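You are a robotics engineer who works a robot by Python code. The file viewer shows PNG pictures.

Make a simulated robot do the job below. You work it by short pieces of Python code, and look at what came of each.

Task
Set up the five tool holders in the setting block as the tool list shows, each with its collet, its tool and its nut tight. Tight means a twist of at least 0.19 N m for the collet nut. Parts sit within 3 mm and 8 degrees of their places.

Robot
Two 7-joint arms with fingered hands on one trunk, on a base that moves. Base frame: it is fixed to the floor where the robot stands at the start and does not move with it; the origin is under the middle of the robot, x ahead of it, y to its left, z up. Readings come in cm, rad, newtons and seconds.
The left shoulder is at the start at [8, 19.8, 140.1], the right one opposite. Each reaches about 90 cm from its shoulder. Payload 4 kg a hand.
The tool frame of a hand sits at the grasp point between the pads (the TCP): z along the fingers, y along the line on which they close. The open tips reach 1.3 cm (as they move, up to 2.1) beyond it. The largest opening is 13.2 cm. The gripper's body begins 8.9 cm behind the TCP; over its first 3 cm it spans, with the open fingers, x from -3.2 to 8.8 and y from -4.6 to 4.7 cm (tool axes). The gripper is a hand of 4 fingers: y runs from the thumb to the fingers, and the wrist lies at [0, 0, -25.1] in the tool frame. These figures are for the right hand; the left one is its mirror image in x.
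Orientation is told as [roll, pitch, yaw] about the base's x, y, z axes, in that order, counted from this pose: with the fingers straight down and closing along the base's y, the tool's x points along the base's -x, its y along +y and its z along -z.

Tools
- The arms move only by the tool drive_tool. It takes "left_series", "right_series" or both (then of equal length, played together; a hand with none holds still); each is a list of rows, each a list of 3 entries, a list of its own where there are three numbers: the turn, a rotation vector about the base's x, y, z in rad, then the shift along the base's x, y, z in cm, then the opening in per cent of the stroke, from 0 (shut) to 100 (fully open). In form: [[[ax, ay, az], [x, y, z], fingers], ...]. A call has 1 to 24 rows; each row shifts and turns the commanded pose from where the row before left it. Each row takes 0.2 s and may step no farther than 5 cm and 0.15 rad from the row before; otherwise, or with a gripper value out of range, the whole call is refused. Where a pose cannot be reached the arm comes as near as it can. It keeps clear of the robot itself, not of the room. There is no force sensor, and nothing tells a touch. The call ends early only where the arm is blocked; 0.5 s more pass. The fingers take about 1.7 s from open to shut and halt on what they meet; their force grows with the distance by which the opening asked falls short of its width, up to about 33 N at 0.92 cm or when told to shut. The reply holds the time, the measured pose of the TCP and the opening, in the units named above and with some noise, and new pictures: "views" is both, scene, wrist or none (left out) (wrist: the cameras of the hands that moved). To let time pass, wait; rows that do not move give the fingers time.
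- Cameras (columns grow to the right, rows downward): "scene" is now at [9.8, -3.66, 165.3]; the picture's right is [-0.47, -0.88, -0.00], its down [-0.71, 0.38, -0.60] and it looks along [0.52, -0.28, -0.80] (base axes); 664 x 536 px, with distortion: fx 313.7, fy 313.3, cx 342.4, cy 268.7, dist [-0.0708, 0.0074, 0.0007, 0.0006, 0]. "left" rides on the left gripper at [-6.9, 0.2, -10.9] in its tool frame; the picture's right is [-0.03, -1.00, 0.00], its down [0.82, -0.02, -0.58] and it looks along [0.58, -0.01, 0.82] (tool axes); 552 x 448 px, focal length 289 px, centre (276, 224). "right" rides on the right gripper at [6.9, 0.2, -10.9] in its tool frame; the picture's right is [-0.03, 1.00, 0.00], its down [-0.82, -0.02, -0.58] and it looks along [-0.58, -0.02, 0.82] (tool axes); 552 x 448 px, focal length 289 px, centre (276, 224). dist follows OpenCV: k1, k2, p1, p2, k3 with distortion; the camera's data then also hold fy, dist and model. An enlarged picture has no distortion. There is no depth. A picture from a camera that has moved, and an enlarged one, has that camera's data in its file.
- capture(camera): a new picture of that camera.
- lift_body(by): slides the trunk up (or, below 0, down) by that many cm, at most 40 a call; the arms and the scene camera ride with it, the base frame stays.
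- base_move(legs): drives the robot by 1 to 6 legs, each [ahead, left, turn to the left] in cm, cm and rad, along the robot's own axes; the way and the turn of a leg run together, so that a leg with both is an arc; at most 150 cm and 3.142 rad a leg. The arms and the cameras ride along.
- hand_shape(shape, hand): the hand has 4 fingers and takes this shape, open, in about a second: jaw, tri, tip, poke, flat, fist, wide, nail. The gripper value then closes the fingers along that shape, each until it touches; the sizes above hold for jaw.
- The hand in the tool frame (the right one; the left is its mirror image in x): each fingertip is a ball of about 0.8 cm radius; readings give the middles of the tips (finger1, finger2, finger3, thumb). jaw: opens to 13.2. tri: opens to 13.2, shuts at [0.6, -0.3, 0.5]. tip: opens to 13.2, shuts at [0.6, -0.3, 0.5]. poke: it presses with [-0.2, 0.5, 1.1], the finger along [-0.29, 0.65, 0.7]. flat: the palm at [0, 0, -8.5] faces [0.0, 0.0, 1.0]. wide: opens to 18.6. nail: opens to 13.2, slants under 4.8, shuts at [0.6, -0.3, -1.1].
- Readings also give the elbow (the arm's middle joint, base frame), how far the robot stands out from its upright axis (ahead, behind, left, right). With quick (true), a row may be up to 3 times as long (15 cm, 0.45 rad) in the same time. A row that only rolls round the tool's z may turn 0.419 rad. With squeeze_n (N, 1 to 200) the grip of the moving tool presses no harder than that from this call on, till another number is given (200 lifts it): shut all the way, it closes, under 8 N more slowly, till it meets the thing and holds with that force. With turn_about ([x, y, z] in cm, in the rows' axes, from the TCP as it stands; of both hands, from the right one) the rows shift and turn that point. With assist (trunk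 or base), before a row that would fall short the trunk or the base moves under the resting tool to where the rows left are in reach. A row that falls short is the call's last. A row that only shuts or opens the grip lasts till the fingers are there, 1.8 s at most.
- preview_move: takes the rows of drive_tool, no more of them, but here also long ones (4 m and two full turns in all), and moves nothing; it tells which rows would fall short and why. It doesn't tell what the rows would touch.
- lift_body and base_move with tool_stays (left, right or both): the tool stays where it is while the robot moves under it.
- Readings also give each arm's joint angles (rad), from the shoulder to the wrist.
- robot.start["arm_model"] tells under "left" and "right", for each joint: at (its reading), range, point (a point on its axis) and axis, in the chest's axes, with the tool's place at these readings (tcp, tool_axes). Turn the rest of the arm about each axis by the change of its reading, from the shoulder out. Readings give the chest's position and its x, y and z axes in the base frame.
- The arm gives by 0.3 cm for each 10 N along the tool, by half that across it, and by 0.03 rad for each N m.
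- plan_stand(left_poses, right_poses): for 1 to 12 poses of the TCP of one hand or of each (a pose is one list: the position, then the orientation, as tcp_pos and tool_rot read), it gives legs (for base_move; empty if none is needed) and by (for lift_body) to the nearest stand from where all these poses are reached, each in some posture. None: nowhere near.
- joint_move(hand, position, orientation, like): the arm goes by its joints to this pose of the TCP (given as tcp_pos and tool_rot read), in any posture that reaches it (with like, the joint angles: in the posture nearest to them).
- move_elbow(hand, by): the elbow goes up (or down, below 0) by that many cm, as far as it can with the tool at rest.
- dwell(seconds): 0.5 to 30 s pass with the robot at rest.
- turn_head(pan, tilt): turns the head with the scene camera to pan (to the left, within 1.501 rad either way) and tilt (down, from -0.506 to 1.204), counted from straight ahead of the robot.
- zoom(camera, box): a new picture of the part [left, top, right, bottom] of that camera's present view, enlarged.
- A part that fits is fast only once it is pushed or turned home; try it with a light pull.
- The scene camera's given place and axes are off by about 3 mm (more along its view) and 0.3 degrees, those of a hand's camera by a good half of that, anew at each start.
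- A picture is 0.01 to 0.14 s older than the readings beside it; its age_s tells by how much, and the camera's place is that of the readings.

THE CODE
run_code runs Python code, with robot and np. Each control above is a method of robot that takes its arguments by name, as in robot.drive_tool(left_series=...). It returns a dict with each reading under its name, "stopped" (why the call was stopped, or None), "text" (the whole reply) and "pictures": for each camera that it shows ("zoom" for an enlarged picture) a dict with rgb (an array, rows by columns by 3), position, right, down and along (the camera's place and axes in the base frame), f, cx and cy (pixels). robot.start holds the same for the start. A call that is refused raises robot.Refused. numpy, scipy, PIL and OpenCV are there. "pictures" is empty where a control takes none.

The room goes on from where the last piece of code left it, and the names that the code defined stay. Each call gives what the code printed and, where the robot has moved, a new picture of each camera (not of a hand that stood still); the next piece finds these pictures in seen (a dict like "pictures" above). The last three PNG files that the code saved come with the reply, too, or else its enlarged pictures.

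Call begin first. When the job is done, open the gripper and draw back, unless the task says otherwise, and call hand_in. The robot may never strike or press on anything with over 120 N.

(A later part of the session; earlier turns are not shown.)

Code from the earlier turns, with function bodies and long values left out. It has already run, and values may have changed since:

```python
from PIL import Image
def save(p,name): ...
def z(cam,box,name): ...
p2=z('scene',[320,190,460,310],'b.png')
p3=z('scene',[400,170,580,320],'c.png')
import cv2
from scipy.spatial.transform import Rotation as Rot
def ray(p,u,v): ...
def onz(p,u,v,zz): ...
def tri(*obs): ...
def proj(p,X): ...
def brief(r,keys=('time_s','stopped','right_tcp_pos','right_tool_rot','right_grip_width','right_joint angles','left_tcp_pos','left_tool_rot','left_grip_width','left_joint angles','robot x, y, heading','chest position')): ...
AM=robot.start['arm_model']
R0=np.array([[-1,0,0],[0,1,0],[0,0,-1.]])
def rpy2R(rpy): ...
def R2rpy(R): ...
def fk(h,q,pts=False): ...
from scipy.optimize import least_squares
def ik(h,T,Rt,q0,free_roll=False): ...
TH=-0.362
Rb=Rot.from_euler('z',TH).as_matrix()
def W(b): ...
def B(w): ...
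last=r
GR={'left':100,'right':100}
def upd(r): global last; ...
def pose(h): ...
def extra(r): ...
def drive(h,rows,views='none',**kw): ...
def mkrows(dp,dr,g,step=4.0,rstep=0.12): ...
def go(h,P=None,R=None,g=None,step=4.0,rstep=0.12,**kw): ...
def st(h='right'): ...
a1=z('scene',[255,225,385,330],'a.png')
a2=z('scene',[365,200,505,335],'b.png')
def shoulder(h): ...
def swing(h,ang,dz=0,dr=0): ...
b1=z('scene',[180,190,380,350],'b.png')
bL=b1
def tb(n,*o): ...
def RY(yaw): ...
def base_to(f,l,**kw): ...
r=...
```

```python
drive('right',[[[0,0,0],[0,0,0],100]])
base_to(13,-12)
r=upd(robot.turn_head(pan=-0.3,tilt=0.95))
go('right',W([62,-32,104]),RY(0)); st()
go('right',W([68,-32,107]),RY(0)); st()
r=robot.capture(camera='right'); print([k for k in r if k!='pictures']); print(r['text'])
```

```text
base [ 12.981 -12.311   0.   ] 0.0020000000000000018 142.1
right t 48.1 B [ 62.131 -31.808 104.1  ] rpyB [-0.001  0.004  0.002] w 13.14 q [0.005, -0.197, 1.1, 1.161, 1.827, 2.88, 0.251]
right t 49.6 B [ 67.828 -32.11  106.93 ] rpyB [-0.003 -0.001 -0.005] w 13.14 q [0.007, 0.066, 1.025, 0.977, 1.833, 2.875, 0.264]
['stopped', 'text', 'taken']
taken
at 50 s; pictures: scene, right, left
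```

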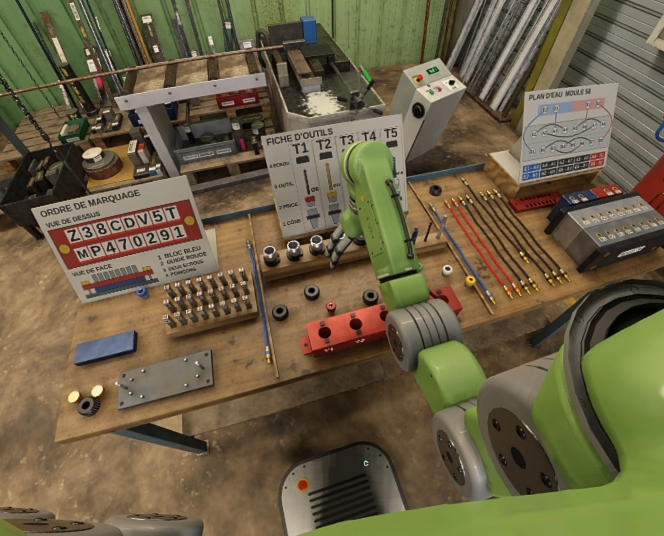

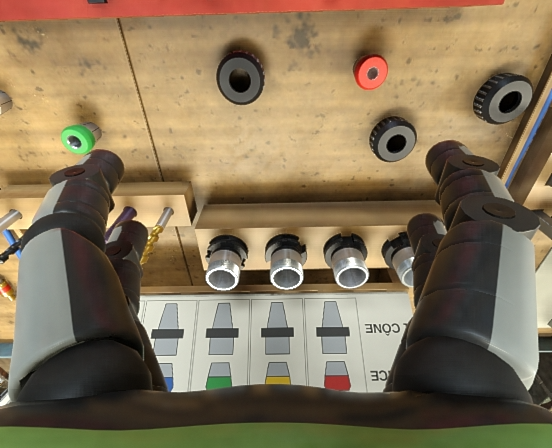

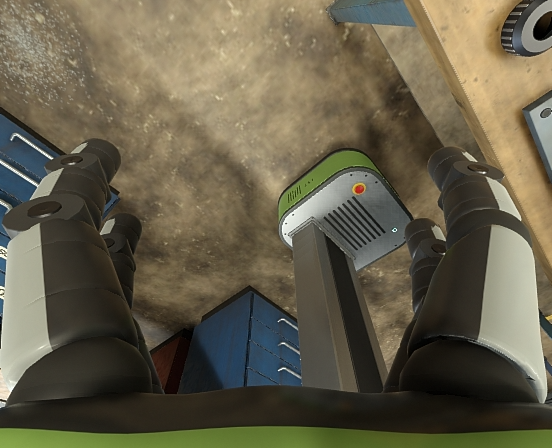

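```python
def shot(h='right'):
    r=upd(robot.dwell(seconds=0.5)); p=robot.capture(camera=h)['pictures'][h]
    p['tcp']=np.array(r[h+'_tcp_pos']); p['R']=rpy2R(r[h+'_tool_rot']); p['tips']=np.array(r[h+'_fingertips']); return p
CAL=[]
def roll_to(yaw,h='right',rstep=0.35,**kw):
    # yaw: continuous bench yaw; uses YAW[h] as unwrapped state
    p,R=pose(h); cur=R2rpy(Rb.T@R)[2]; cur+=2*np.pi*np.round((YAW[h]-cur)/(2*np.pi))
    d=yaw-cur; n=int(max(1,np.ceil(abs(d)/rstep))); ax=-R[:,2]
    r=drive(h,[[list(map(float,ax*d/n)),[0,0,0],GR[h]]]*n,**kw); YAW[h]=yaw; return r
YAW={'right':0.,'left':0.}
CAL.append(shot())
for y in (0.7,1.4,2.1,2.8):
    roll_to(y,rstep=0.14); CAL.append(shot()); st()
for y in (-0.7,-1.4,-2.1):
    roll_to(y,rstep=0.14); CAL.append(shot()); st()
roll_to(0,rstep=0.14)
for P,rv in [([68,-32,106],[0,-0.35,0]),([66,-28,106],[0.3,-0.15,0]),([66,-36,106],[-0.3,-0.15,0]),([64,-32,102],[0,0,0]),([62,-22,102],[0,0,0]),([62,-42,103],[0,0,0])]:
    go('right',W(P),Rot.from_rotvec(W(rv)).as_matrix()@RY(0)); CAL.append(shot()); st()
Image.fromarray(np.vstack([np.hstack([c['rgb'][::2,::2] for c in CAL[i:i+5]]+[np.zeros((224,276,3),np.uint8)]*(5-len(CAL[i:i+5]))) for i in range(0,len(CAL),5)])).save('a.png')
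```

```text
right t 52.8 B [ 67.837 -31.882 106.9  ] rpyB [-0.002  0.004  0.699] w 13.14 q [0.007, 0.035, 1.141, 0.843, 1.972, 2.721, -0.298]
right t 54.9 B [ 67.793 -31.963 106.95 ] rpyB [0.008 0.    1.399] w 13.14 q [0.007, -0.002, 1.265, 0.703, 2.08, 2.601, -0.894]
right t 57.1 B [ 67.774 -31.97  106.94 ] rpyB [ 0.003 -0.007  2.106] w 13.14 q [0.009, -0.03, 1.379, 0.571, 2.169, 2.491, -1.515]
right t 59.0 B [ 67.916 -32.034 107.04 ] rpyB [-0.003 -0.009  2.794] w 13.14 q [0.01, -0.044, 1.48, 0.436, 2.238, 2.398, -2.136]
right t 65.3 B [ 67.964 -32.048 106.93 ] rpyB [-0.006  0.011 -0.692] w 13.14 q [0.009, 0.086, 1.026, 0.942, 1.831, 2.882, 0.946]
right t 67.3 B [ 67.939 -32.036 106.91 ] rpyB [-0.007  0.003 -1.403] w 13.14 q [0.009, 0.084, 1.023, 0.949, 1.829, 2.882, 1.656]
right t 69.3 B [ 67.848 -31.825 106.87 ] rpyB [-0.008 -0.004 -2.102] w 13.14 q [0.007, 0.079, 1.025, 0.955, 1.829, 2.88, 2.356]
right t 74.6 B [ 67.868 -32.02  106.08 ] rpyB [ 0.    -0.351  0.002] w 13.14 q [0.009, -0.365, 1.244, 1.185, 2.416, 2.117, 0.84]
right t 76.1 B [ 65.956 -27.986 106.02 ] rpyB [ 0.305 -0.152 -0.03 ] w 13.14 q [0.093, -0.246, 1.248, 1.028, 2.566, 2.398, 0.705]
right t 78.3 B [ 66.05  -35.916 105.93 ] rpyB [-0.3   -0.145  0.028] w 13.14 q [-0.075, -0.279, 1.344, 0.939, 1.939, 2.36, 0.648]
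right t 79.9 B [ 64.21  -32.272 102.22 ] rpyB [-0.003  0.    -0.   ] w 13.14 q [0.01, -0.216, 1.279, 0.864, 2.162, 2.492, 0.586]
right t 81.4 B [ 61.748 -21.902 101.89 ] rpyB [-0.002 -0.002  0.   ] w 13.14 q [-0.237, -0.257, 1.246, 0.962, 2.122, 2.545, 0.796]
right t 83.6 B [ 61.709 -42.158 102.92 ] rpyB [-0.002  0.     0.   ] w 13.14 q [0.251, -0.279, 1.344, 0.876, 2.138, 2.524, 0.323]
at 84 s; pictures: scene, right, a.png
```

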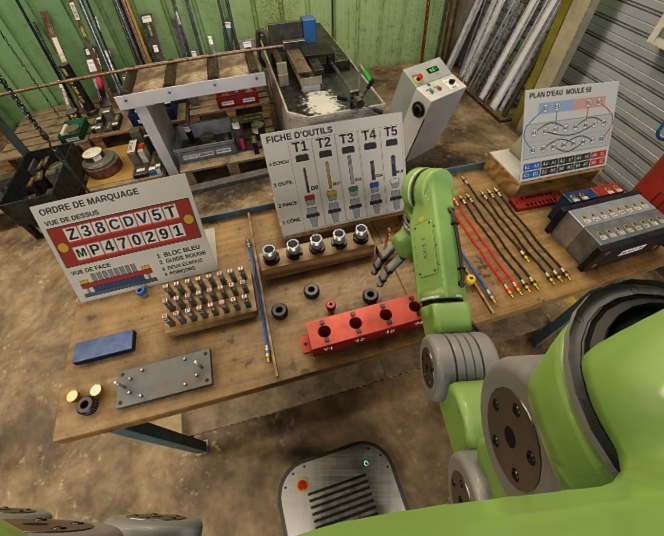

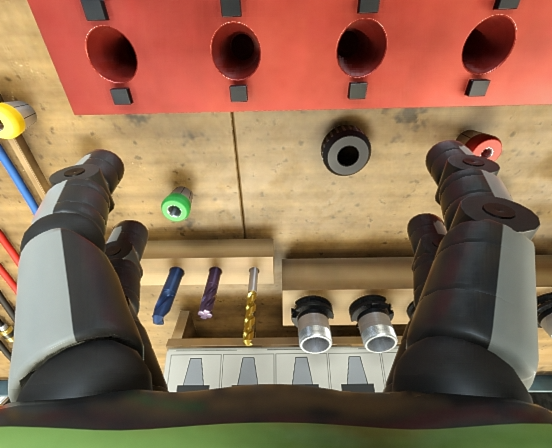

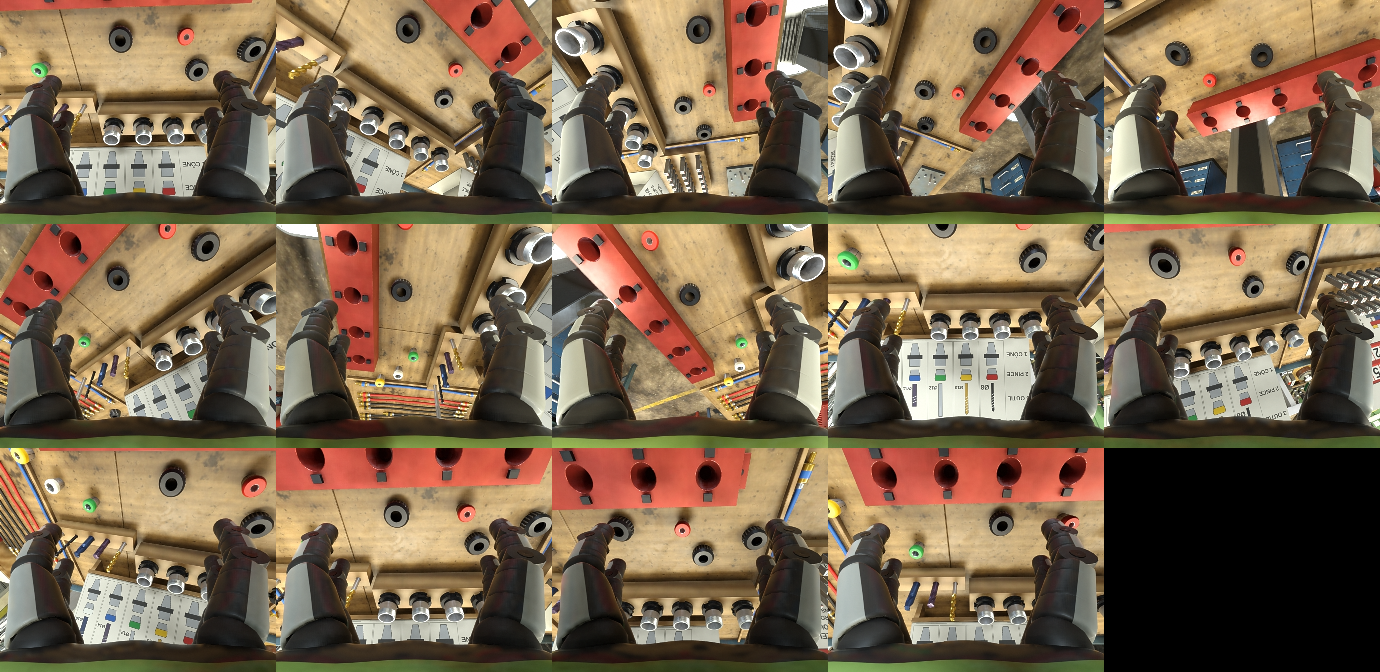

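```python
def camR(p): return np.array([p['right'],p['down'],p['along']]).T
Ms=[(c['R'].T@(np.array(c['position'])-c['tcp']), c['R'].T@camR(c)) for c in CAL]
mt=np.mean([m[0] for m in Ms],0); mR=Rot.from_matrix([m[1] for m in Ms]).mean().as_matrix()
print(mt,np.std([m[0] for m in Ms],0)); print(mR.T, np.std([Rot.from_matrix(m[1]@mR.T).as_rotvec() for m in Ms],0))
mask=np.full((448,552),255,np.uint8)
cv2.fillPoly(mask,[np.array([(0,448),(0,330),(15,225),(50,165),(95,143),(130,160),(125,215),(152,222),(150,300),(172,380),(385,380),(405,290),(402,215),(428,205),(420,145),(460,135),(505,165),(552,220),(552,448)])],0)
res=0.06; gx=np.arange(50,88,res); gy=np.arange(-70,0,res)
def warp(p,zz=86.5):
    GX,GY=np.meshgrid(gx,gy); P=np.stack([GX,GY,np.full_like(GX,zz)],-1)@Rb.T
    uv=proj(p,P).astype(np.float32); front=((P-p['position'])@p['along'])>3
    im=cv2.remap(p['rgb'],uv[...,0],uv[...,1],cv2.INTER_CUBIC); m=cv2.remap(mask,uv[...,0],uv[...,1],cv2.INTER_NEAREST)*front
    return im,m.astype(np.uint8),uv
sift=cv2.SIFT_create(contrastThreshold=0.012)
F=[]
for c in CAL:
    im,m,uv=warp(c); hsv=cv2.cvtColor(im,cv2.COLOR_RGB2HSV)
    g=cv2.cvtColor(im,cv2.COLOR_RGB2GRAY)
    k,d=sift.detectAndCompute(g,cv2.erode(m,np.ones((15,15),np.uint8)))
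    pts=np.array([x.pt for x in k])-0.25; P=np.c_[50+pts[:,0]*res,-70+pts[:,1]*res,np.full(len(pts),86.5)]
    F.append((P,proj(c,P@Rb.T),d))
MT=[]
for i in range(len(CAL)):
    for j in range(i):
        for a,b in cv2.BFMatcher().knnMatch(F[i][2],F[j][2],k=2):
            if a.distance<0.7*b.distance and np.linalg.norm(F[i][0][a.queryIdx]-F[j][0][a.trainIdx])<1.0: MT.append((i,j,*F[i][1][a.queryIdx],*F[j][1][a.trainIdx]))
MT=np.array(MT); print(len(MT))
I=MT[:,0].astype(int);J=MT[:,1].astype(int); CR=np.array([camR(c) for c in CAL]); CP=np.array([c['position'] for c in CAL]); N=len(CAL)
def resid(x):
    dR=Rot.from_rotvec(x[3:6]).as_matrix(); pv=x[9:].reshape(N,6)
    R=Rot.from_rotvec(pv[:,3:]).as_matrix()@CR@dR; Pp=CP+CR@x[:3]+pv[:,:3]
    def hit(I,uv):
        d=np.einsum('nij,nj->ni',R[I],np.c_[(uv-[276+x[7],224+x[8]])/288.6,np.ones(len(I))]); t=(x[6]-Pp[I,2])/d[:,2]; return (Pp[I]+d*t[:,None])[:,:2],t
    a,ta=hit(I,MT[:,2:4]); b,tb_=hit(J,MT[:,4:6])
    e=(a-b)/((ta+tb_)/2/288.6)[:,None]/0.7
    n=np.linalg.norm(e,axis=1,keepdims=True); e=e*np.sqrt(np.log1p(n**2)/(n**2+1e-12))
    return np.r_[e.ravel(),(pv/[.02,.02,.02,.0007,.0007,.0007]).ravel(),x[:3]/.3,x[3:6]/.005,(x[7:9]+0.5)/0.01]
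x0=np.zeros(9+6*N); x0[6]=86.5; x0[7:9]=-.5
s=least_squares(resid,x0,x_scale='jac'); print(s.x[:9]); print(s.x[9:].reshape(N,6).std(0)*[1,1,1,100,100,100]); print(np.percentile(np.abs(s.fun[:2*len(MT)]),[25,50,75,90]))
print('tool frame offset',mR@s.x[:3])
```

```text
[  6.803   0.185 -10.923] [0.071 0.143 0.056]
[[-0.026  1.    -0.   ]
 [-0.816 -0.021 -0.578]
 [-0.578 -0.015  0.816]] [0.002 0.001 0.002]
15572
[ 0.06   0.1   -0.252 -0.001 -0.001  0.    86.1   -0.498 -0.499]
[0.038 0.04  0.036 0.104 0.089 0.095]
[0.068 0.157 0.325 0.603]
tool frame offset [ 0.062  0.062 -0.264]
at 84 s; pictures: none, as the robot has not moved
```

```python
A=[]
for i in range(12):
    p=shot(); A.append(np.r_[p['tcp'],R2rpy(p['R']),p['position'],p['along'],p['R'].T@(p['position']-p['tcp'])])
A=np.array(A); print(A); print(A.std(0))
print(np.array([m[0] for m in Ms]))
print(s.x[9:].reshape(N,6)*[1,1,1,100,100,100])
```

```text
[[ 42.78  -61.25  102.93   -0.002  -0.002  -0.362  36.65  -58.52  113.87    0.534  -0.221  -0.816   6.678   0.36  -10.954]
 [ 42.78  -61.26  102.93   -0.002  -0.002  -0.362  36.65  -58.52  113.87    0.534  -0.221  -0.816   6.681   0.37  -10.954]
 [ 42.78  -61.26  102.93   -0.002  -0.002  -0.362  36.65  -58.53  113.87    0.534  -0.221  -0.816   6.678   0.36  -10.954]
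 [ 42.78  -61.26  102.93   -0.002  -0.002  -0.362  36.65  -58.52  113.87    0.534  -0.221  -0.816   6.681   0.37  -10.954]
 [ 42.78  -61.26  102.93   -0.002  -0.002  -0.362  36.65  -58.52  113.87    0.534  -0.221  -0.816   6.681   0.37  -10.954]
 [ 42.78  -61.26  102.93   -0.002  -0.002  -0.362  36.65  -58.52  113.87    0.534  -0.221  -0.816   6.681   0.37  -10.954]
 [ 42.78  -61.26  102.93   -0.002  -0.002  -0.362  36.65  -58.52  113.87    0.534  -0.221  -0.816   6.681   0.37  -10.954]
 [ 42.78  -61.26  102.93   -0.002  -0.002  -0.362  36.65  -58.52  113.86    0.534  -0.221  -0.816   6.681   0.37  -10.944]
 [ 42.78  -61.26  102.93   -0.002  -0.002  -0.362  36.65  -58.52  113.86    0.534  -0.221  -0.816   6.681   0.37  -10.944]
 [ 42.78  -61.26  102.93   -0.002  -0.002  -0.362  36.65  -58.52  113.87    0.534  -0.221  -0.816   6.681   0.37  -10.954]
 [ 42.78  -61.26  102.93   -0.002  -0.002  -0.362  36.65  -58.52  113.87    0.534  -0.221  -0.816   6.681   0.37  -10.954]
 [ 42.78  -61.26  102.93   -0.002  -0.002  -0.362  36.65  -58.52  113.87    0.534  -0.221  -0.816   6.681   0.37  -10.954]]
[0.    0.003 0.    0.    0.    0.    0.    0.003 0.004 0.    0.    0.    0.001 0.003 0.004]
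[[  6.895   0.319 -10.975]
 [  6.753  -0.119 -10.933]
 [  6.88   -0.006 -10.9  ]
 [  6.824  -0.009 -10.938]
 [  6.81    0.06  -10.842]
 [  6.915   0.264 -10.956]
 [  6.918   0.261 -10.991]
 [  6.778   0.191 -11.019]
 [  6.76    0.164 -10.899]
 [  6.698   0.297 -10.867]
 [  6.75    0.192 -10.972]
 [  6.778   0.331 -10.841]
 [  6.779   0.29  -10.844]
 [  6.7     0.36  -10.941]]
[[ 0.031 -0.036 -0.061 -0.065  0.028  0.02 ]
 [-0.041  0.063  0.028  0.09   0.116  0.045]
 [ 0.022  0.083  0.021  0.168 -0.033 -0.003]
 [ 0.024 -0.043  0.021 -0.009 -0.119 -0.057]
 [ 0.033  0.006  0.051  0.007 -0.054 -0.143]
 [ 0.001 -0.02  -0.012  0.033  0.03  -0.195]
 [ 0.002 -0.007 -0.023 -0.071 -0.026 -0.023]
 [ 0.011 -0.035 -0.032 -0.08  -0.028  0.052]
 [ 0.057  0.048  0.02   0.037 -0.148  0.128]
 [ 0.044 -0.064 -0.07  -0.288 -0.072  0.039]
 [-0.039  0.016  0.001  0.108 -0.002 -0.08 ]
 [-0.072  0.012  0.034 -0.009  0.214  0.184]
 [-0.057 -0.013  0.039  0.037  0.005 -0.016]
 [-0.015 -0.01  -0.016  0.023  0.055 -0.003]]
at 90 s; pictures: scene
```

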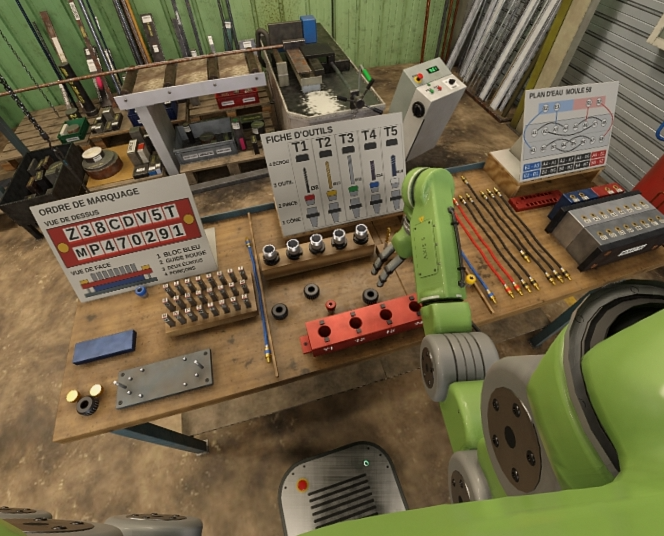

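```python
DT={'right':s.x[:3].copy(),'left':np.zeros(3)}; DR={'right':Rot.from_rotvec(s.x[3:6]).as_matrix(),'left':np.eye(3)}
MTt={'right':mt.copy(),'left':mt*[-1,1,1]}; MR={'right':mR.copy()}
def fix(p,h='right',pv=None):
    if p.get('fixed'): return p
    q=dict(p); R=Rot.from_matrix(camR(p)).as_matrix(); pos=np.array(p['position'],float)
    if h in MR:
        q['Rt']=R@MR[h].T; q['T']=pos-q['Rt']@MTt[h]
    pos=pos+R@DT[h]; R=R@DR[h]
    if pv is not None: pos=pos+pv[:3]; R=Rot.from_rotvec(pv[3:]).as_matrix()@R
    q.update(position=pos,right=R[:,0],down=R[:,1],along=R[:,2],cx=p['cx']-.5,cy=p['cy']-.5,fixed=True); return q
CF=[fix(c,'right',s.x[9+6*i:15+6*i]) for i,c in enumerate(CAL)]
def cap(h='right'): return fix(robot.capture(camera=h)['pictures'][h],h) if h!='scene' else robot.capture(camera=h)['pictures'][h]
def zoomat(X,rad,h='right',p=None):
    p=p or cap(h); u,v=proj(p,X); d=(np.array(X)-p['position'])@p['along']; k=max(rad*p['f']/d,20)
    H,Wd=p['rgb'].shape[:2]; a=Wd/H
    box=[int(max(0,u-k*a)),int(max(0,v-k)),int(min(Wd,u+k*a)),int(min(H,v+k))]
    q=robot.zoom(camera=h,box=box)['pictures']['zoom']
    return fix(q,h) if h!='scene' else q
def ortho(p,c,half=3.,n=300,halfy=None,grid=1.0):
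    # top-down view at height c[2]; up = bench forward, left = bench left
    hy=halfy or half; m=int(n*hy/half)
    fx=c[0]+half-(np.arange(n)+.5)*2*half/n; ly=c[1]+hy-(np.arange(m)+.5)*2*hy/m
    L,Fw=np.meshgrid(ly,fx); P=np.stack([Fw,L,np.full_like(L,c[2])],-1)@Rb.T
    uv=proj(p,P).astype(np.float32); im=cv2.remap(p['rgb'],uv[...,0],uv[...,1],cv2.INTER_CUBIC)
    if grid:
        im=im.copy(); k=n/2/half
        for a in np.arange(-int(half/grid),int(half/grid)+1):
            for b in np.arange(-int(hy/grid),int(hy/grid)+1):
                cv2.drawMarker(im,(int(m/2+b*grid*k),int(n/2+a*grid*k)),(0,255,255) if (a or b) else (255,0,255),cv2.MARKER_CROSS,3 if (a or b) else 9,1)
    return im
def sheet(ims,name='a.png',cols=None):
    cols=cols or len(ims); H=max(i.shape[0] for i in ims); Wd=max(i.shape[1] for i in ims)
    S_=np.zeros((H*int(np.ceil(len(ims)/cols)),Wd*cols,3),np.uint8)
    for k,i in enumerate(ims): S_[(k//cols)*H:(k//cols)*H+i.shape[0],(k%cols)*Wd:(k%cols)*Wd+i.shape[1]]=i
    Image.fromarray(S_).save(name)
sheet([ortho(CF[i],[56.4,-36.5,92.1],4,240,22) for i in (4,6,13,12)],'a.png',1)
```

```text
at 90 s; pictures: a.png
```

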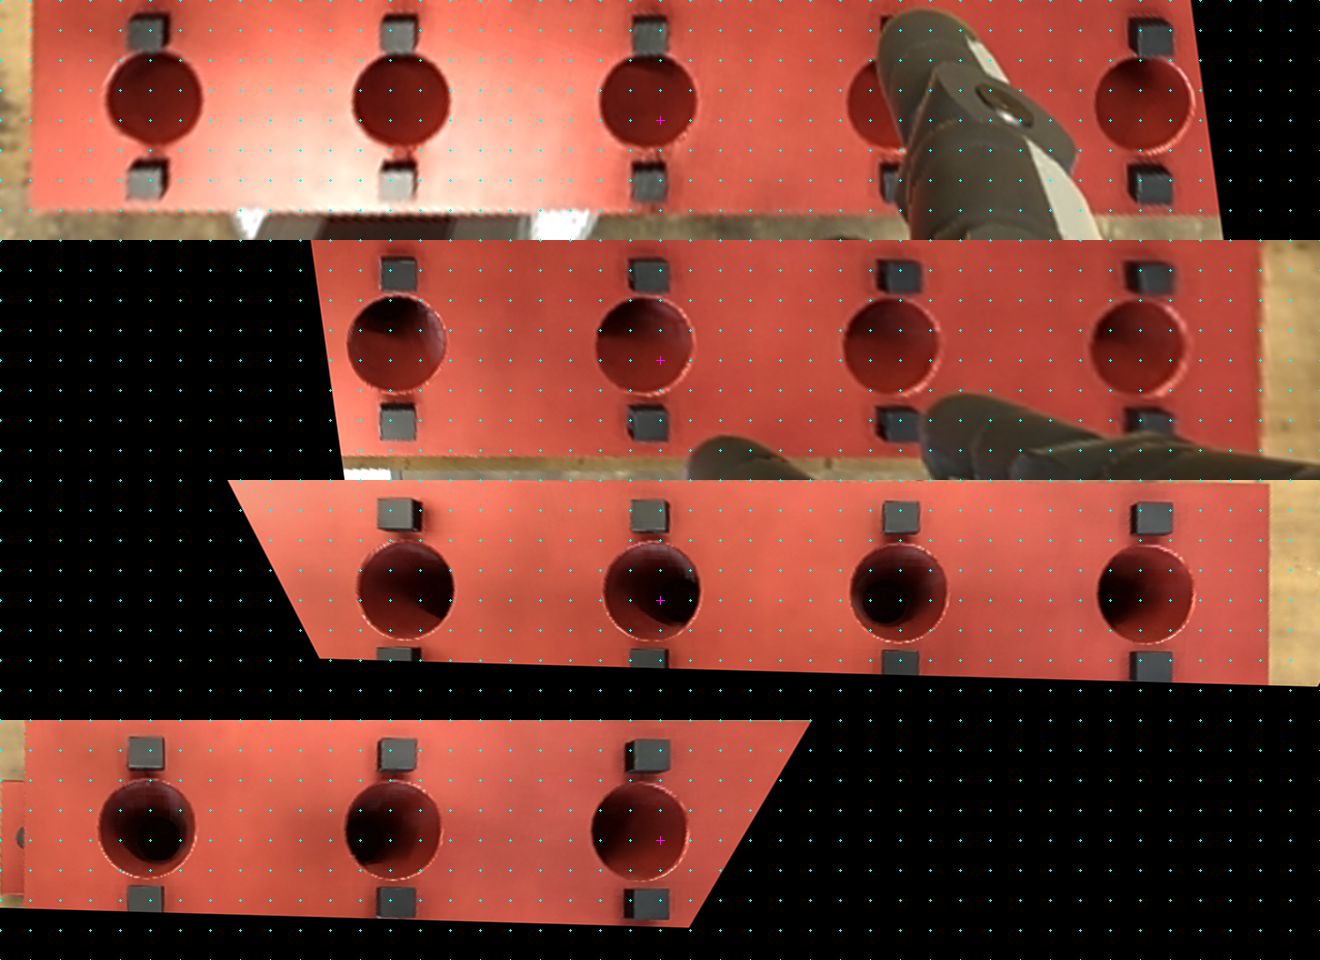

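```python
SOCK=[np.array([56.83-0.04*i,-19.37-8.39*i]) for i in range(5)]
def est(h='right'):
    p=cap(h); t,R=pose(h)
    if 'T' not in p: return t,R,p
    return 0.8*p['T']+0.2*t, Rot.from_matrix([p['Rt'],R]).mean([.7,.3]).as_matrix(), p
def goto(b,R=None,h='right',g=None,step=4.0,rstep=0.12,fine=1,tol=0.06,**kw):
    P=W(b); g=GR[h] if g is None else g
    for it in range(1+fine):
        t,Rc,_=est(h); dp=P-t; dr=np.zeros(3) if R is None else Rot.from_matrix(R@Rc.T).as_rotvec()
        if it and np.linalg.norm(dp)<tol and np.linalg.norm(dr)<0.004: break
        if it and np.linalg.norm(dp)>0.8: print('goto: far off',B(dp)); break
        r=drive(h,mkrows(dp,dr,g,step,rstep),**kw)
        if r.get('stopped') or 'out of reach' in r['text']: break
    if R is not None:
        cur=R2rpy(Rb.T@R)[2]; YAW[h]=cur+2*np.pi*np.round((YAW[h]-cur)/(2*np.pi))
def se(h='right'):
    t,R,p=est(h); print(h,'t',last['time_s'],'B',B(t),'rpyB',R2rpy(Rb.T@R),'w',last[h+'_grip_width'],'q',last[h+'_joint angles']); return p
HV=[]
goto([66,-35,105],RY(0),fine=0)
for l in (-35,-25,-15):
    goto([79,l,104],RY(0),fine=0); p=se(); HV.append(p)
sheet([ortho(p,[84,-24.5,96.2],4,240,20) for p in HV]+[ortho(p,[84,-24.5,91.8],4,240,20) for p in HV],'a.png',1)
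```

```text
right t 92.0 B [ 79.209 -34.921 103.904] rpyB [ 0.002  0.01  -0.001] w 13.14 q [0.059, 0.651, 0.599, 0.538, 2.337, 2.248, 0.709]
right t 93.1 B [ 78.896 -25.056 103.957] rpyB [-0.001 -0.007 -0.002] w 13.14 q [-0.113, 0.646, 0.569, 0.607, 2.309, 2.285, 0.859]
right t 94.3 B [ 79.209 -15.009 104.057] rpyB [-0.003 -0.006 -0.002] w 13.14 q [-0.279, 0.826, 0.389, 0.567, 2.351, 2.217, 1.07]
at 94 s; pictures: scene, right, a.png
```

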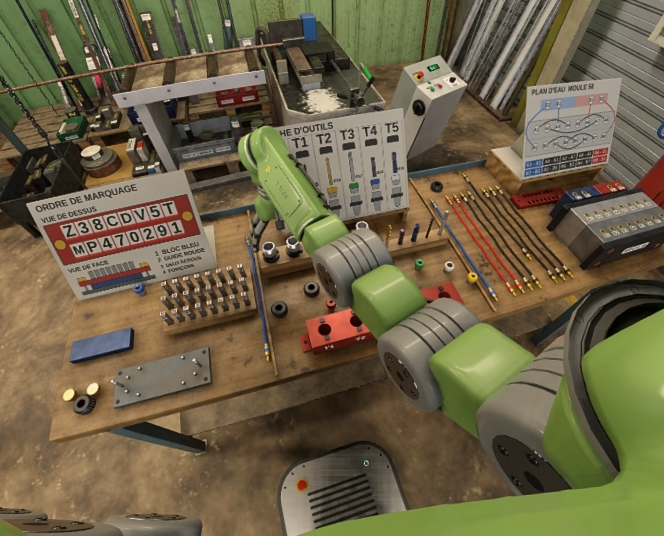

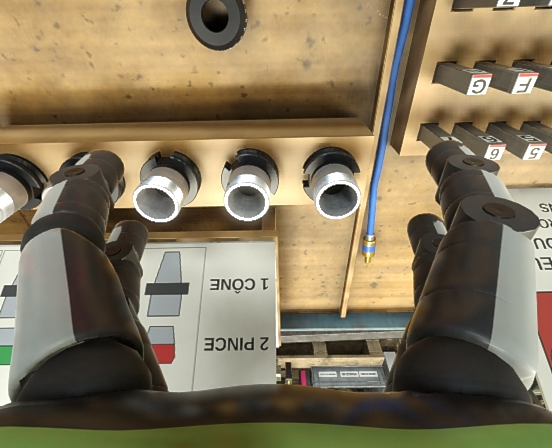

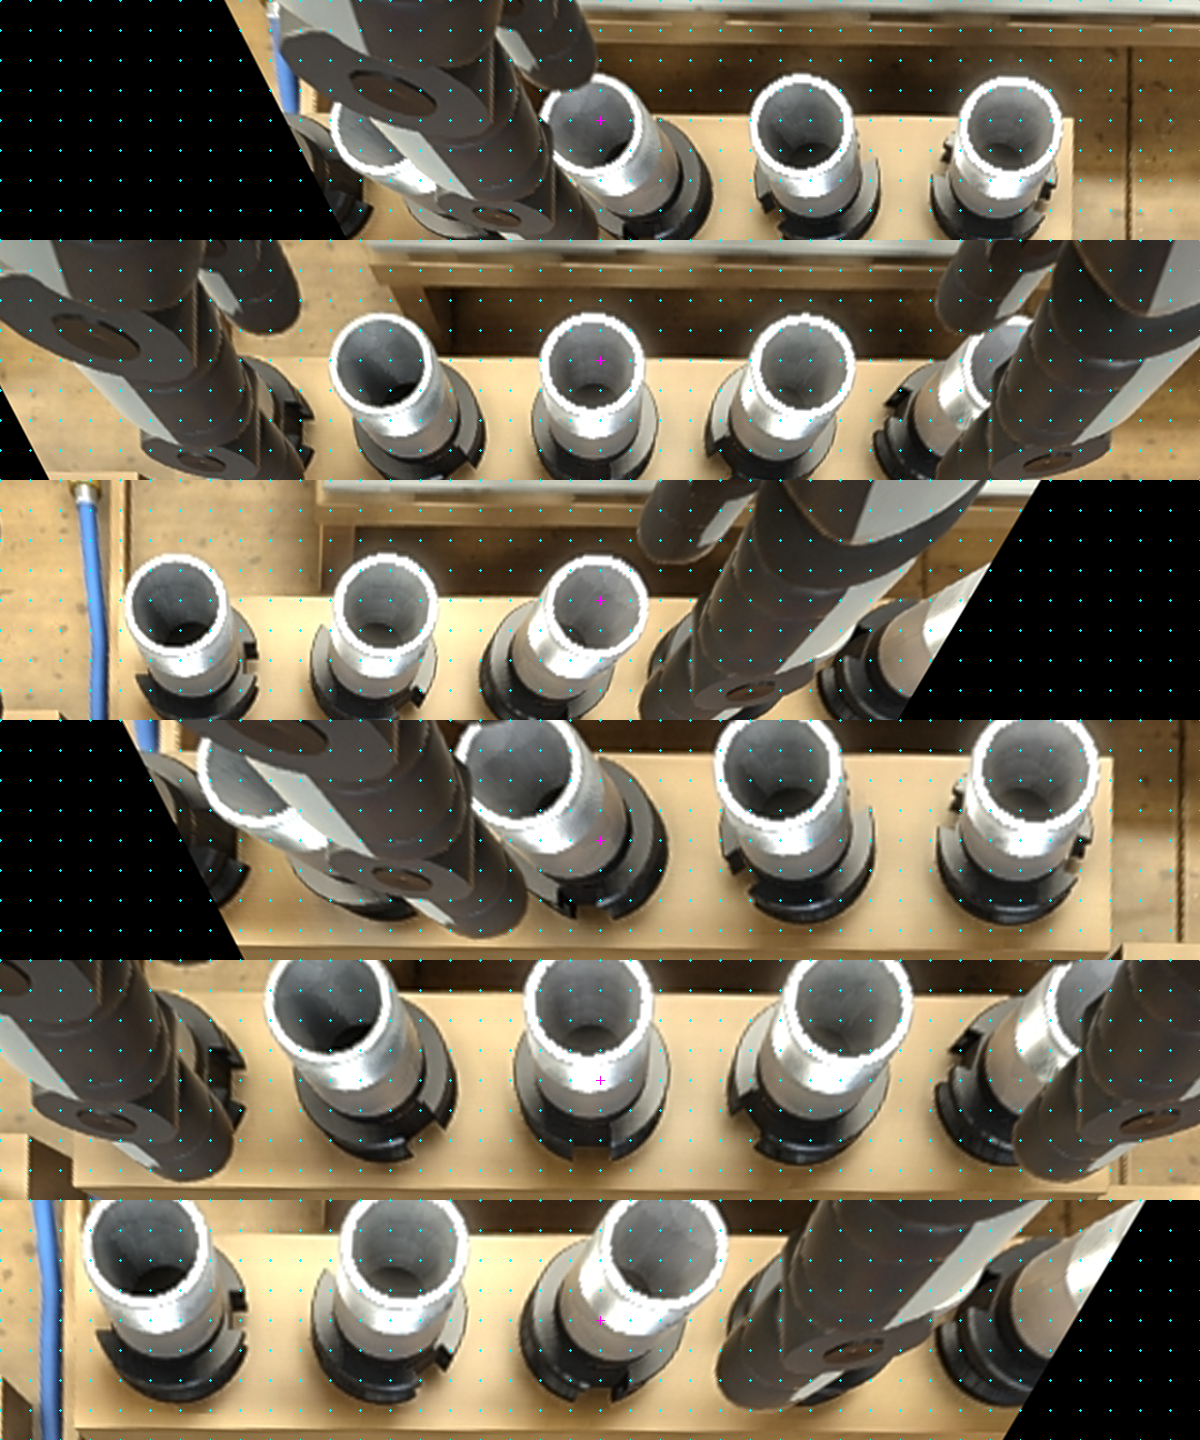

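```python
HOLD=[np.array([83.87-0.02*i,-10.35-6.97*i]) for i in range(5)]
goto([70,-28,105],RY(0),fine=0)
base_to(17,-6)
goto([*HOLD[2],100.5],RY(0),g=30); p=se()
q=zoomat(W([*HOLD[2],93.5]),4.5,p=p); save(q,'b.png')
sheet([ortho(q,[*HOLD[2],zz],3,450) for zz in (96.35,91.8)],'a.png')
```

```text
base [17.661 -5.919  0.   ] 0.0 140.26
right t 99.3 B [ 83.883 -24.297 100.606] rpyB [-0.002 -0.007  0.005] w 3.84 q [-0.021, 0.695, 0.436, 0.635, 2.37, 2.189, 0.819]
at 99 s; pictures: scene, right, left, b.png, a.png
```

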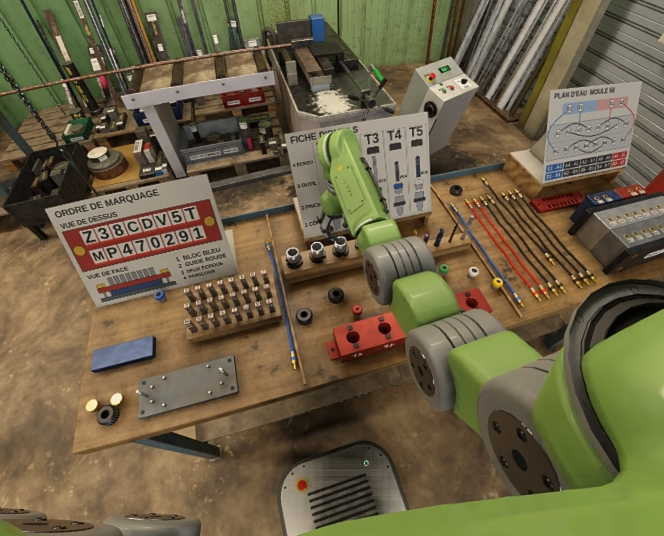

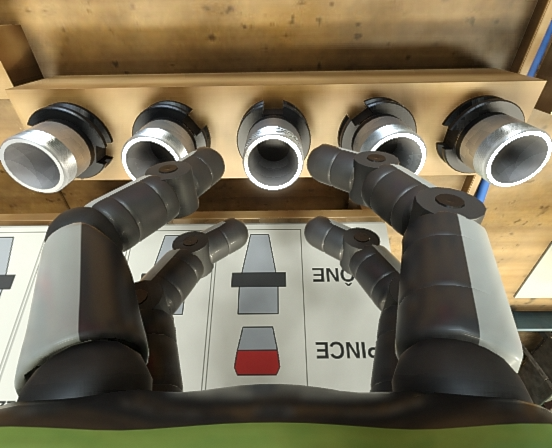

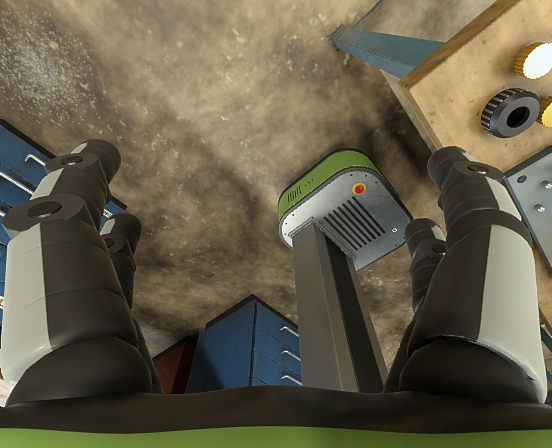

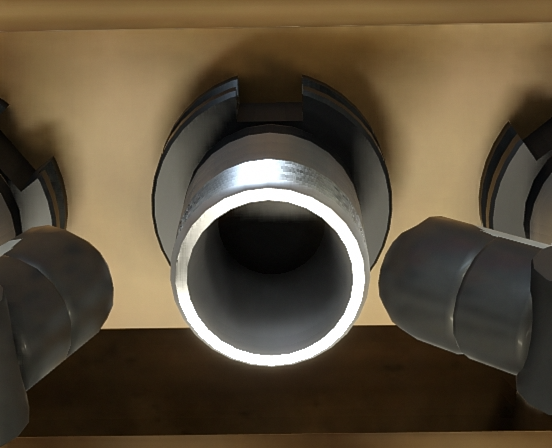

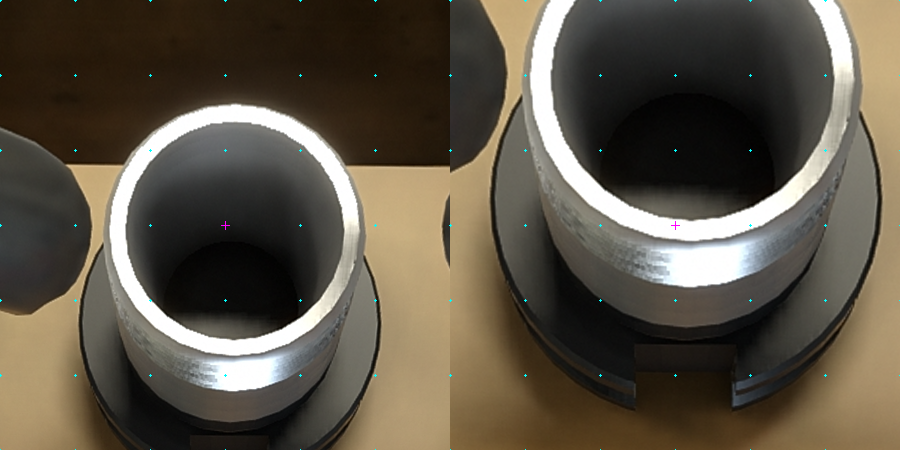

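```python
def grip(g,h='right',**kw):
    r=drive(h,[[[0,0,0],[0,0,0],g]],**kw); print('grip',r[h+'_grip_width'],r[h+'_fingertips']); return r
def rel(db,h='right',step=4.0,rv=None,rstep=0.12,**kw):
    return drive(h,mkrows(W(db),np.zeros(3) if rv is None else W(rv),GR[h],step,rstep),**kw)
goto([83.78,-24.4,95.4],RY(0),step=1.5); p=se(); save(p,'a.png')
grip(0,squeeze_n=25); p=se(); save(p,'b.png')
rel([0,0,2],step=0.7); p=se()
```

```text
right t 101.4 B [ 83.728 -24.49   95.528] rpyB [-0.005 -0.001  0.004] w 3.9 q [-0.017, 0.738, 0.284, 0.613, 2.473, 2.005, 0.922]
grip 1.39 [[1.74, 1.13, 0.39], [-1.76, 1.24, 0.42], [-1.84, -1.27, 0.42], [1.98, -1.06, 0.23]]
right t 103.8 B [ 83.702 -24.458  95.517] rpyB [-0.001  0.    -0.   ] w 1.39 q [-0.017, 0.733, 0.29, 0.62, 2.475, 2.011, 0.922]
right t 105.6 B [ 83.866 -24.383  97.524] rpyB [-0.001  0.003  0.   ] w 1.41 q [-0.019, 0.721, 0.346, 0.628, 2.429, 2.091, 0.88]
at 106 s; pictures: scene, right, a.png, b.png
```

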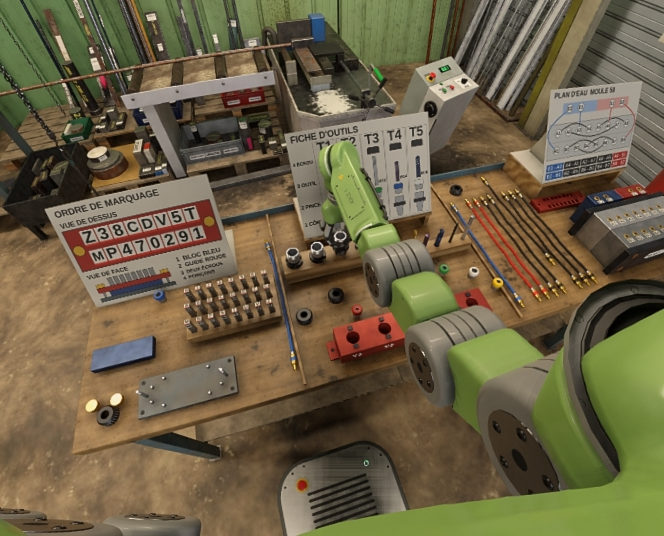

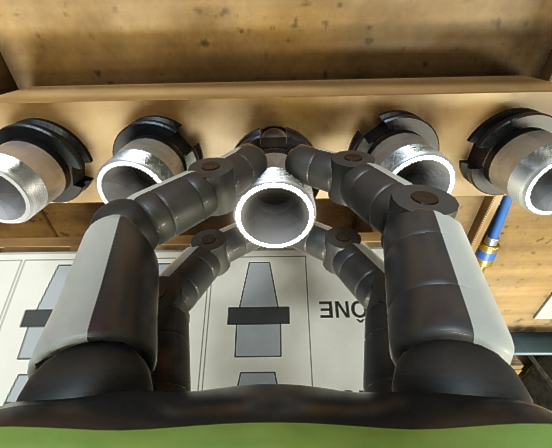

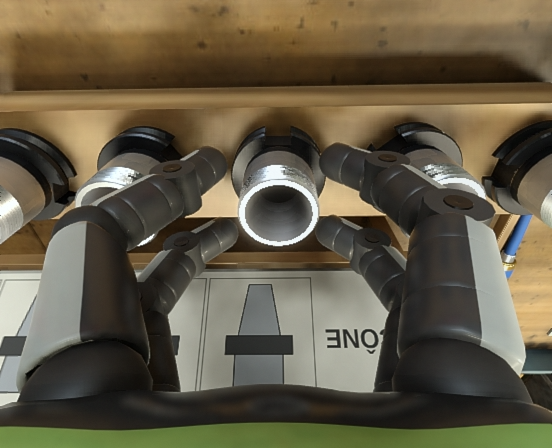

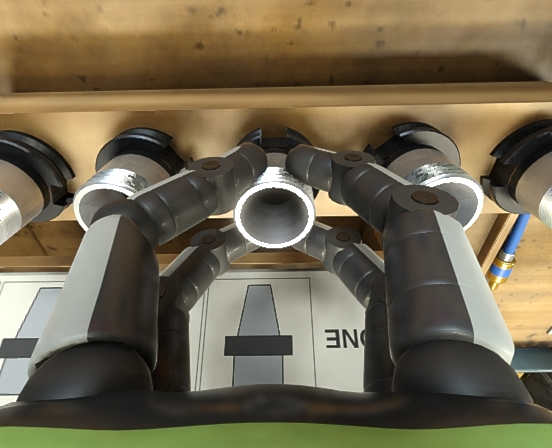

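```python
rel([0,0,5.5],step=1.5); p=se()
r=upd(robot.turn_head(pan=-0.3,tilt=0.95))
goto([66,-36.15,103],RY(0),fine=0,step=3)
goto([*SOCK[2],103],RY(0),step=3); p=se()
def orthoT(p,zt,half=3.,n=450,c=(0,0),grid=1.0):
    # view along tool z at tool-frame depth zt; up = -x tool, left = +y tool (same as the bench view at yaw 0)
    a=c[0]-half+(np.arange(n)+.5)*2*half/n; b=c[1]+half-(np.arange(n)+.5)*2*half/n
    Y,X=np.meshgrid(b,a); P=np.stack([X,Y,np.full_like(X,zt)],-1)@p['Rt'].T+p['T']
    uv=proj(p,P).astype(np.float32); im=cv2.remap(p['rgb'],uv[...,0],uv[...,1],cv2.INTER_CUBIC).copy(); k=n/2/half
    if grid:
      for i in np.arange(-int(half/grid),int(half/grid)+1):
        for j in np.arange(-int(half/grid),int(half/grid)+1):
            cv2.drawMarker(im,(int(n/2+j*grid*k),int(n/2+i*grid*k)),(0,255,255) if (i or j) else (255,0,255),cv2.MARKER_CROSS,3 if (i or j) else 9,1)
    return im
def gam(im,g=0.6): return (255*(im/255.)**g).astype(np.uint8)
q=zoomat(p['T']+[0,0,-2],4.5,p=p); save(q,'b.png')
sheet([gam(orthoT(q,zt)) for zt in (-0.85,3.2,4.8)],'a.png')
sc=zoomat(W([*SOCK[2],96]),9,'scene'); save(sc,'c.png')
```

```text
right t 106.9 B [ 83.674 -24.492 102.945] rpyB [-0.001  0.001 -0.001] w 1.4 q [-0.016, 0.695, 0.49, 0.628, 2.313, 2.283, 0.759]
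right t 112.9 B [ 56.661 -36.098 103.032] rpyB [ 0.003 -0.007  0.001] w 1.37 q [0.333, -0.677, 1.438, 1.243, 2.037, 2.66, 0.127]
at 113 s; pictures: scene, right, b.png, a.png, c.png
```

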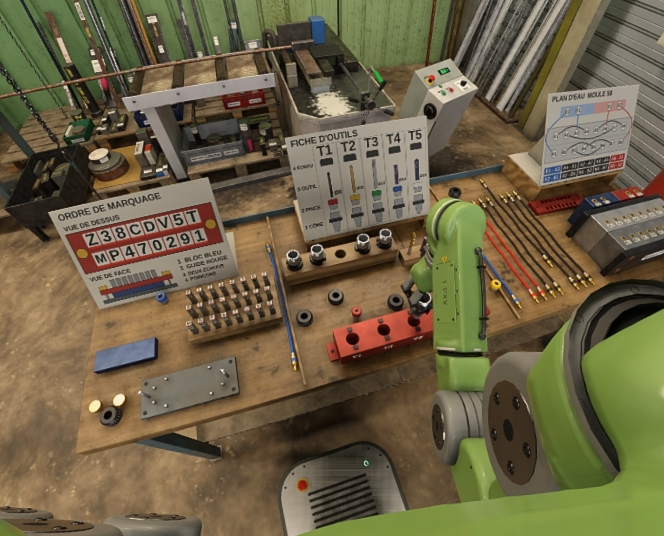

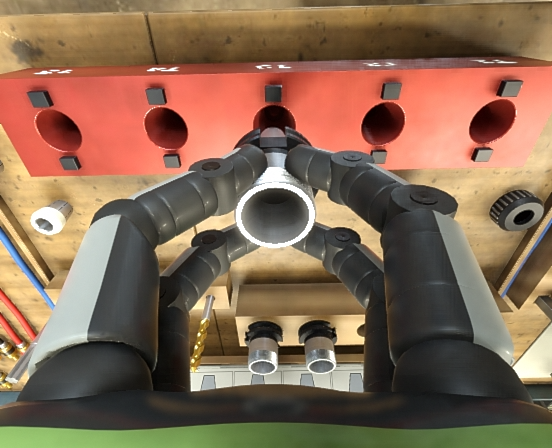

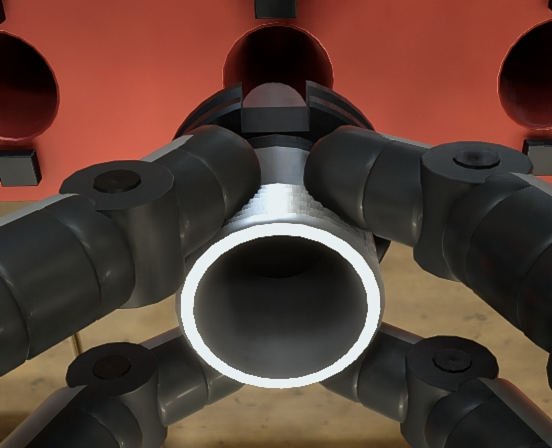

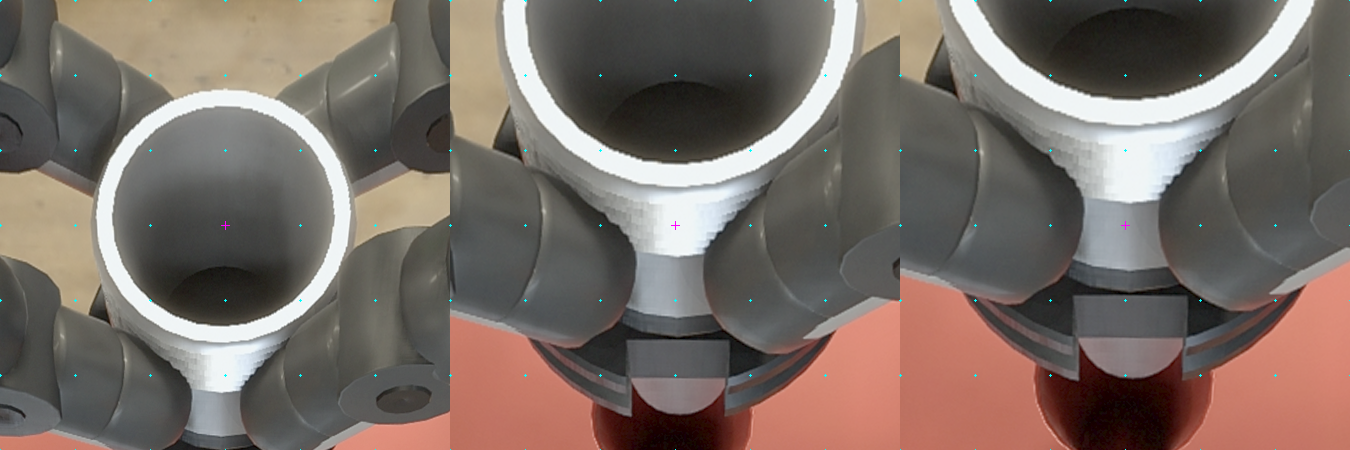

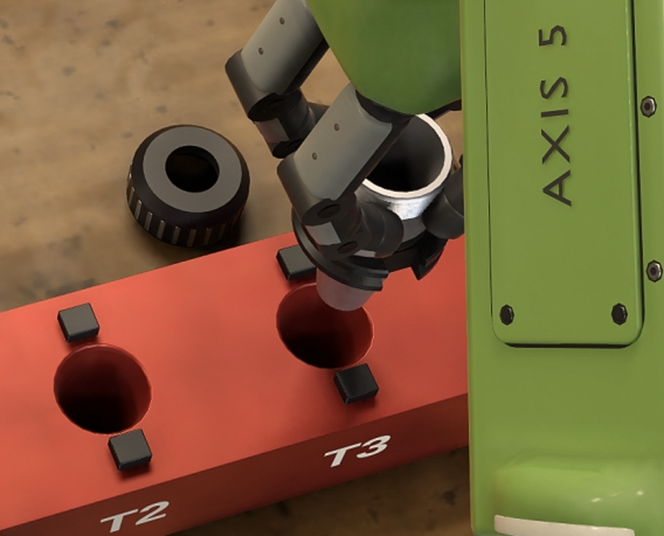

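```python
goto([*SOCK[2],99.0],RY(0),step=1.5); p=se()
goto([*SOCK[2],97.0],RY(0),step=0.7); p=se()
q=zoomat(W([SOCK[2][0]-2,SOCK[2][1],93]),2.2,p=p); save(q,'b.png')
sheet([gam(ortho(q,[SOCK[2][0]-2,SOCK[2][1],zz],1.5,450,grid=0.5)) for zz in (92.1,92.6)],'a.png')
sc=zoomat(W([*SOCK[2],94]),6,'scene'); save(sc,'c.png')
```

```text
right t 114.7 B [ 56.799 -36.085  99.012] rpyB [ 0.003 -0.001  0.   ] w 1.37 q [0.33, -0.604, 1.246, 1.306, 2.133, 2.539, 0.229]
right t 116.5 B [ 56.679 -36.175  96.906] rpyB [-0.004  0.001  0.   ] w 1.37 q [0.328, -0.574, 1.157, 1.346, 2.154, 2.499, 0.26]
at 117 s; pictures: scene, right, b.png, a.png, c.png
```

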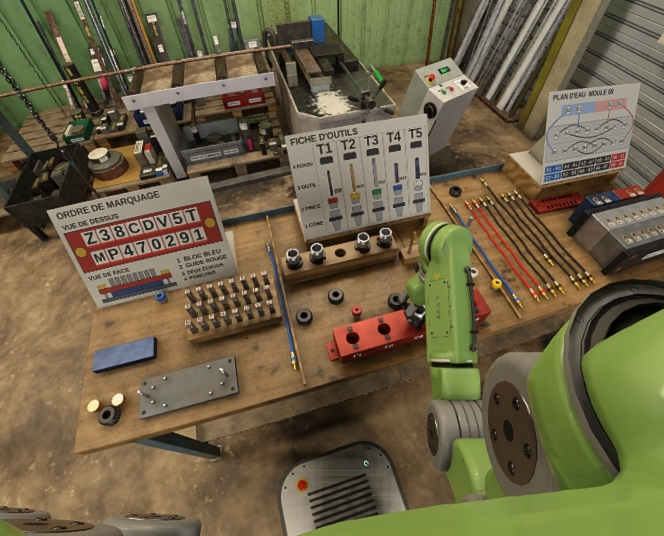

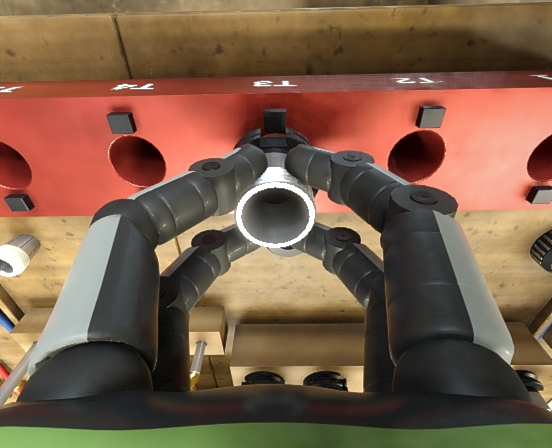

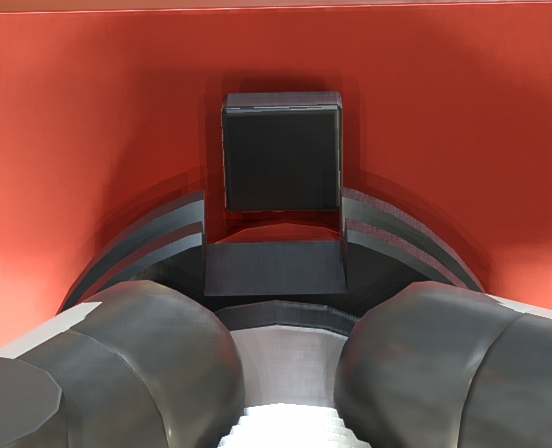

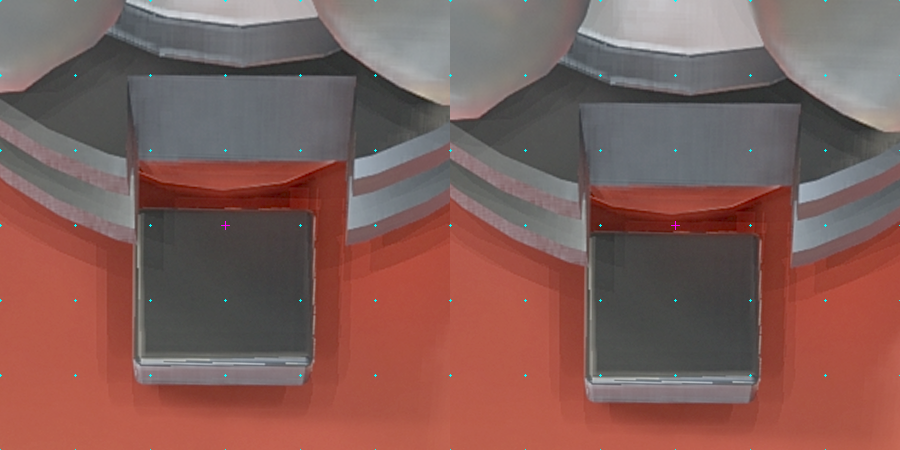

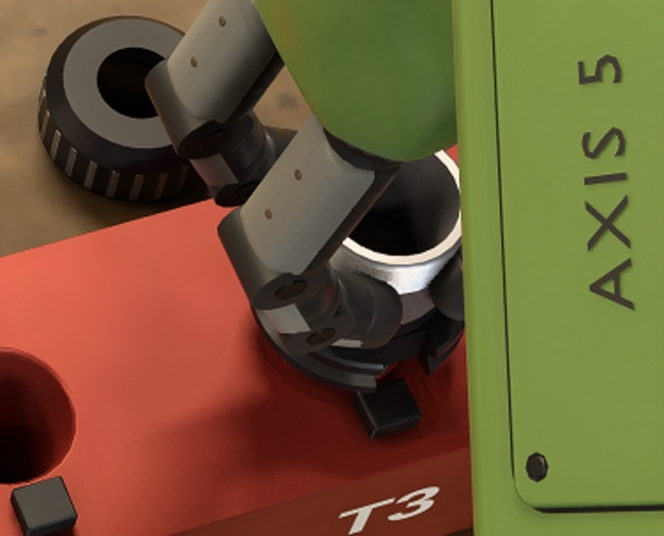

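```python
rel([0.03,0.1,0]); 
rel([0,0,-0.6],step=0.3); p=se()
def keyview(i,name='a.png',p=None):
    q=zoomat(W([SOCK[i][0]-2,SOCK[i][1],93]),2.2,p=p)
    return gam(ortho(q,[SOCK[i][0]-2,SOCK[i][1],92.1],1.5,450,grid=0.5))
k1=keyview(2)
rel([0,0,-0.5],step=0.25); p=se()
k2=keyview(2); sheet([k1,k2])
sc=zoomat(W([*SOCK[2],94]),6,'scene'); save(sc,'c.png')
```

```text
right t 118.1 B [ 56.695 -36.091  96.165] rpyB [-0.004  0.003  0.001] w 1.37 q [0.325, -0.565, 1.127, 1.354, 2.171, 2.475, 0.281]
right t 119.0 B [ 56.534 -36.02   95.97 ] rpyB [-0.004  0.001  0.001] w 1.37 q [0.323, -0.559, 1.114, 1.358, 2.182, 2.464, 0.29]
at 119 s; pictures: scene, right, a.png, c.png
```

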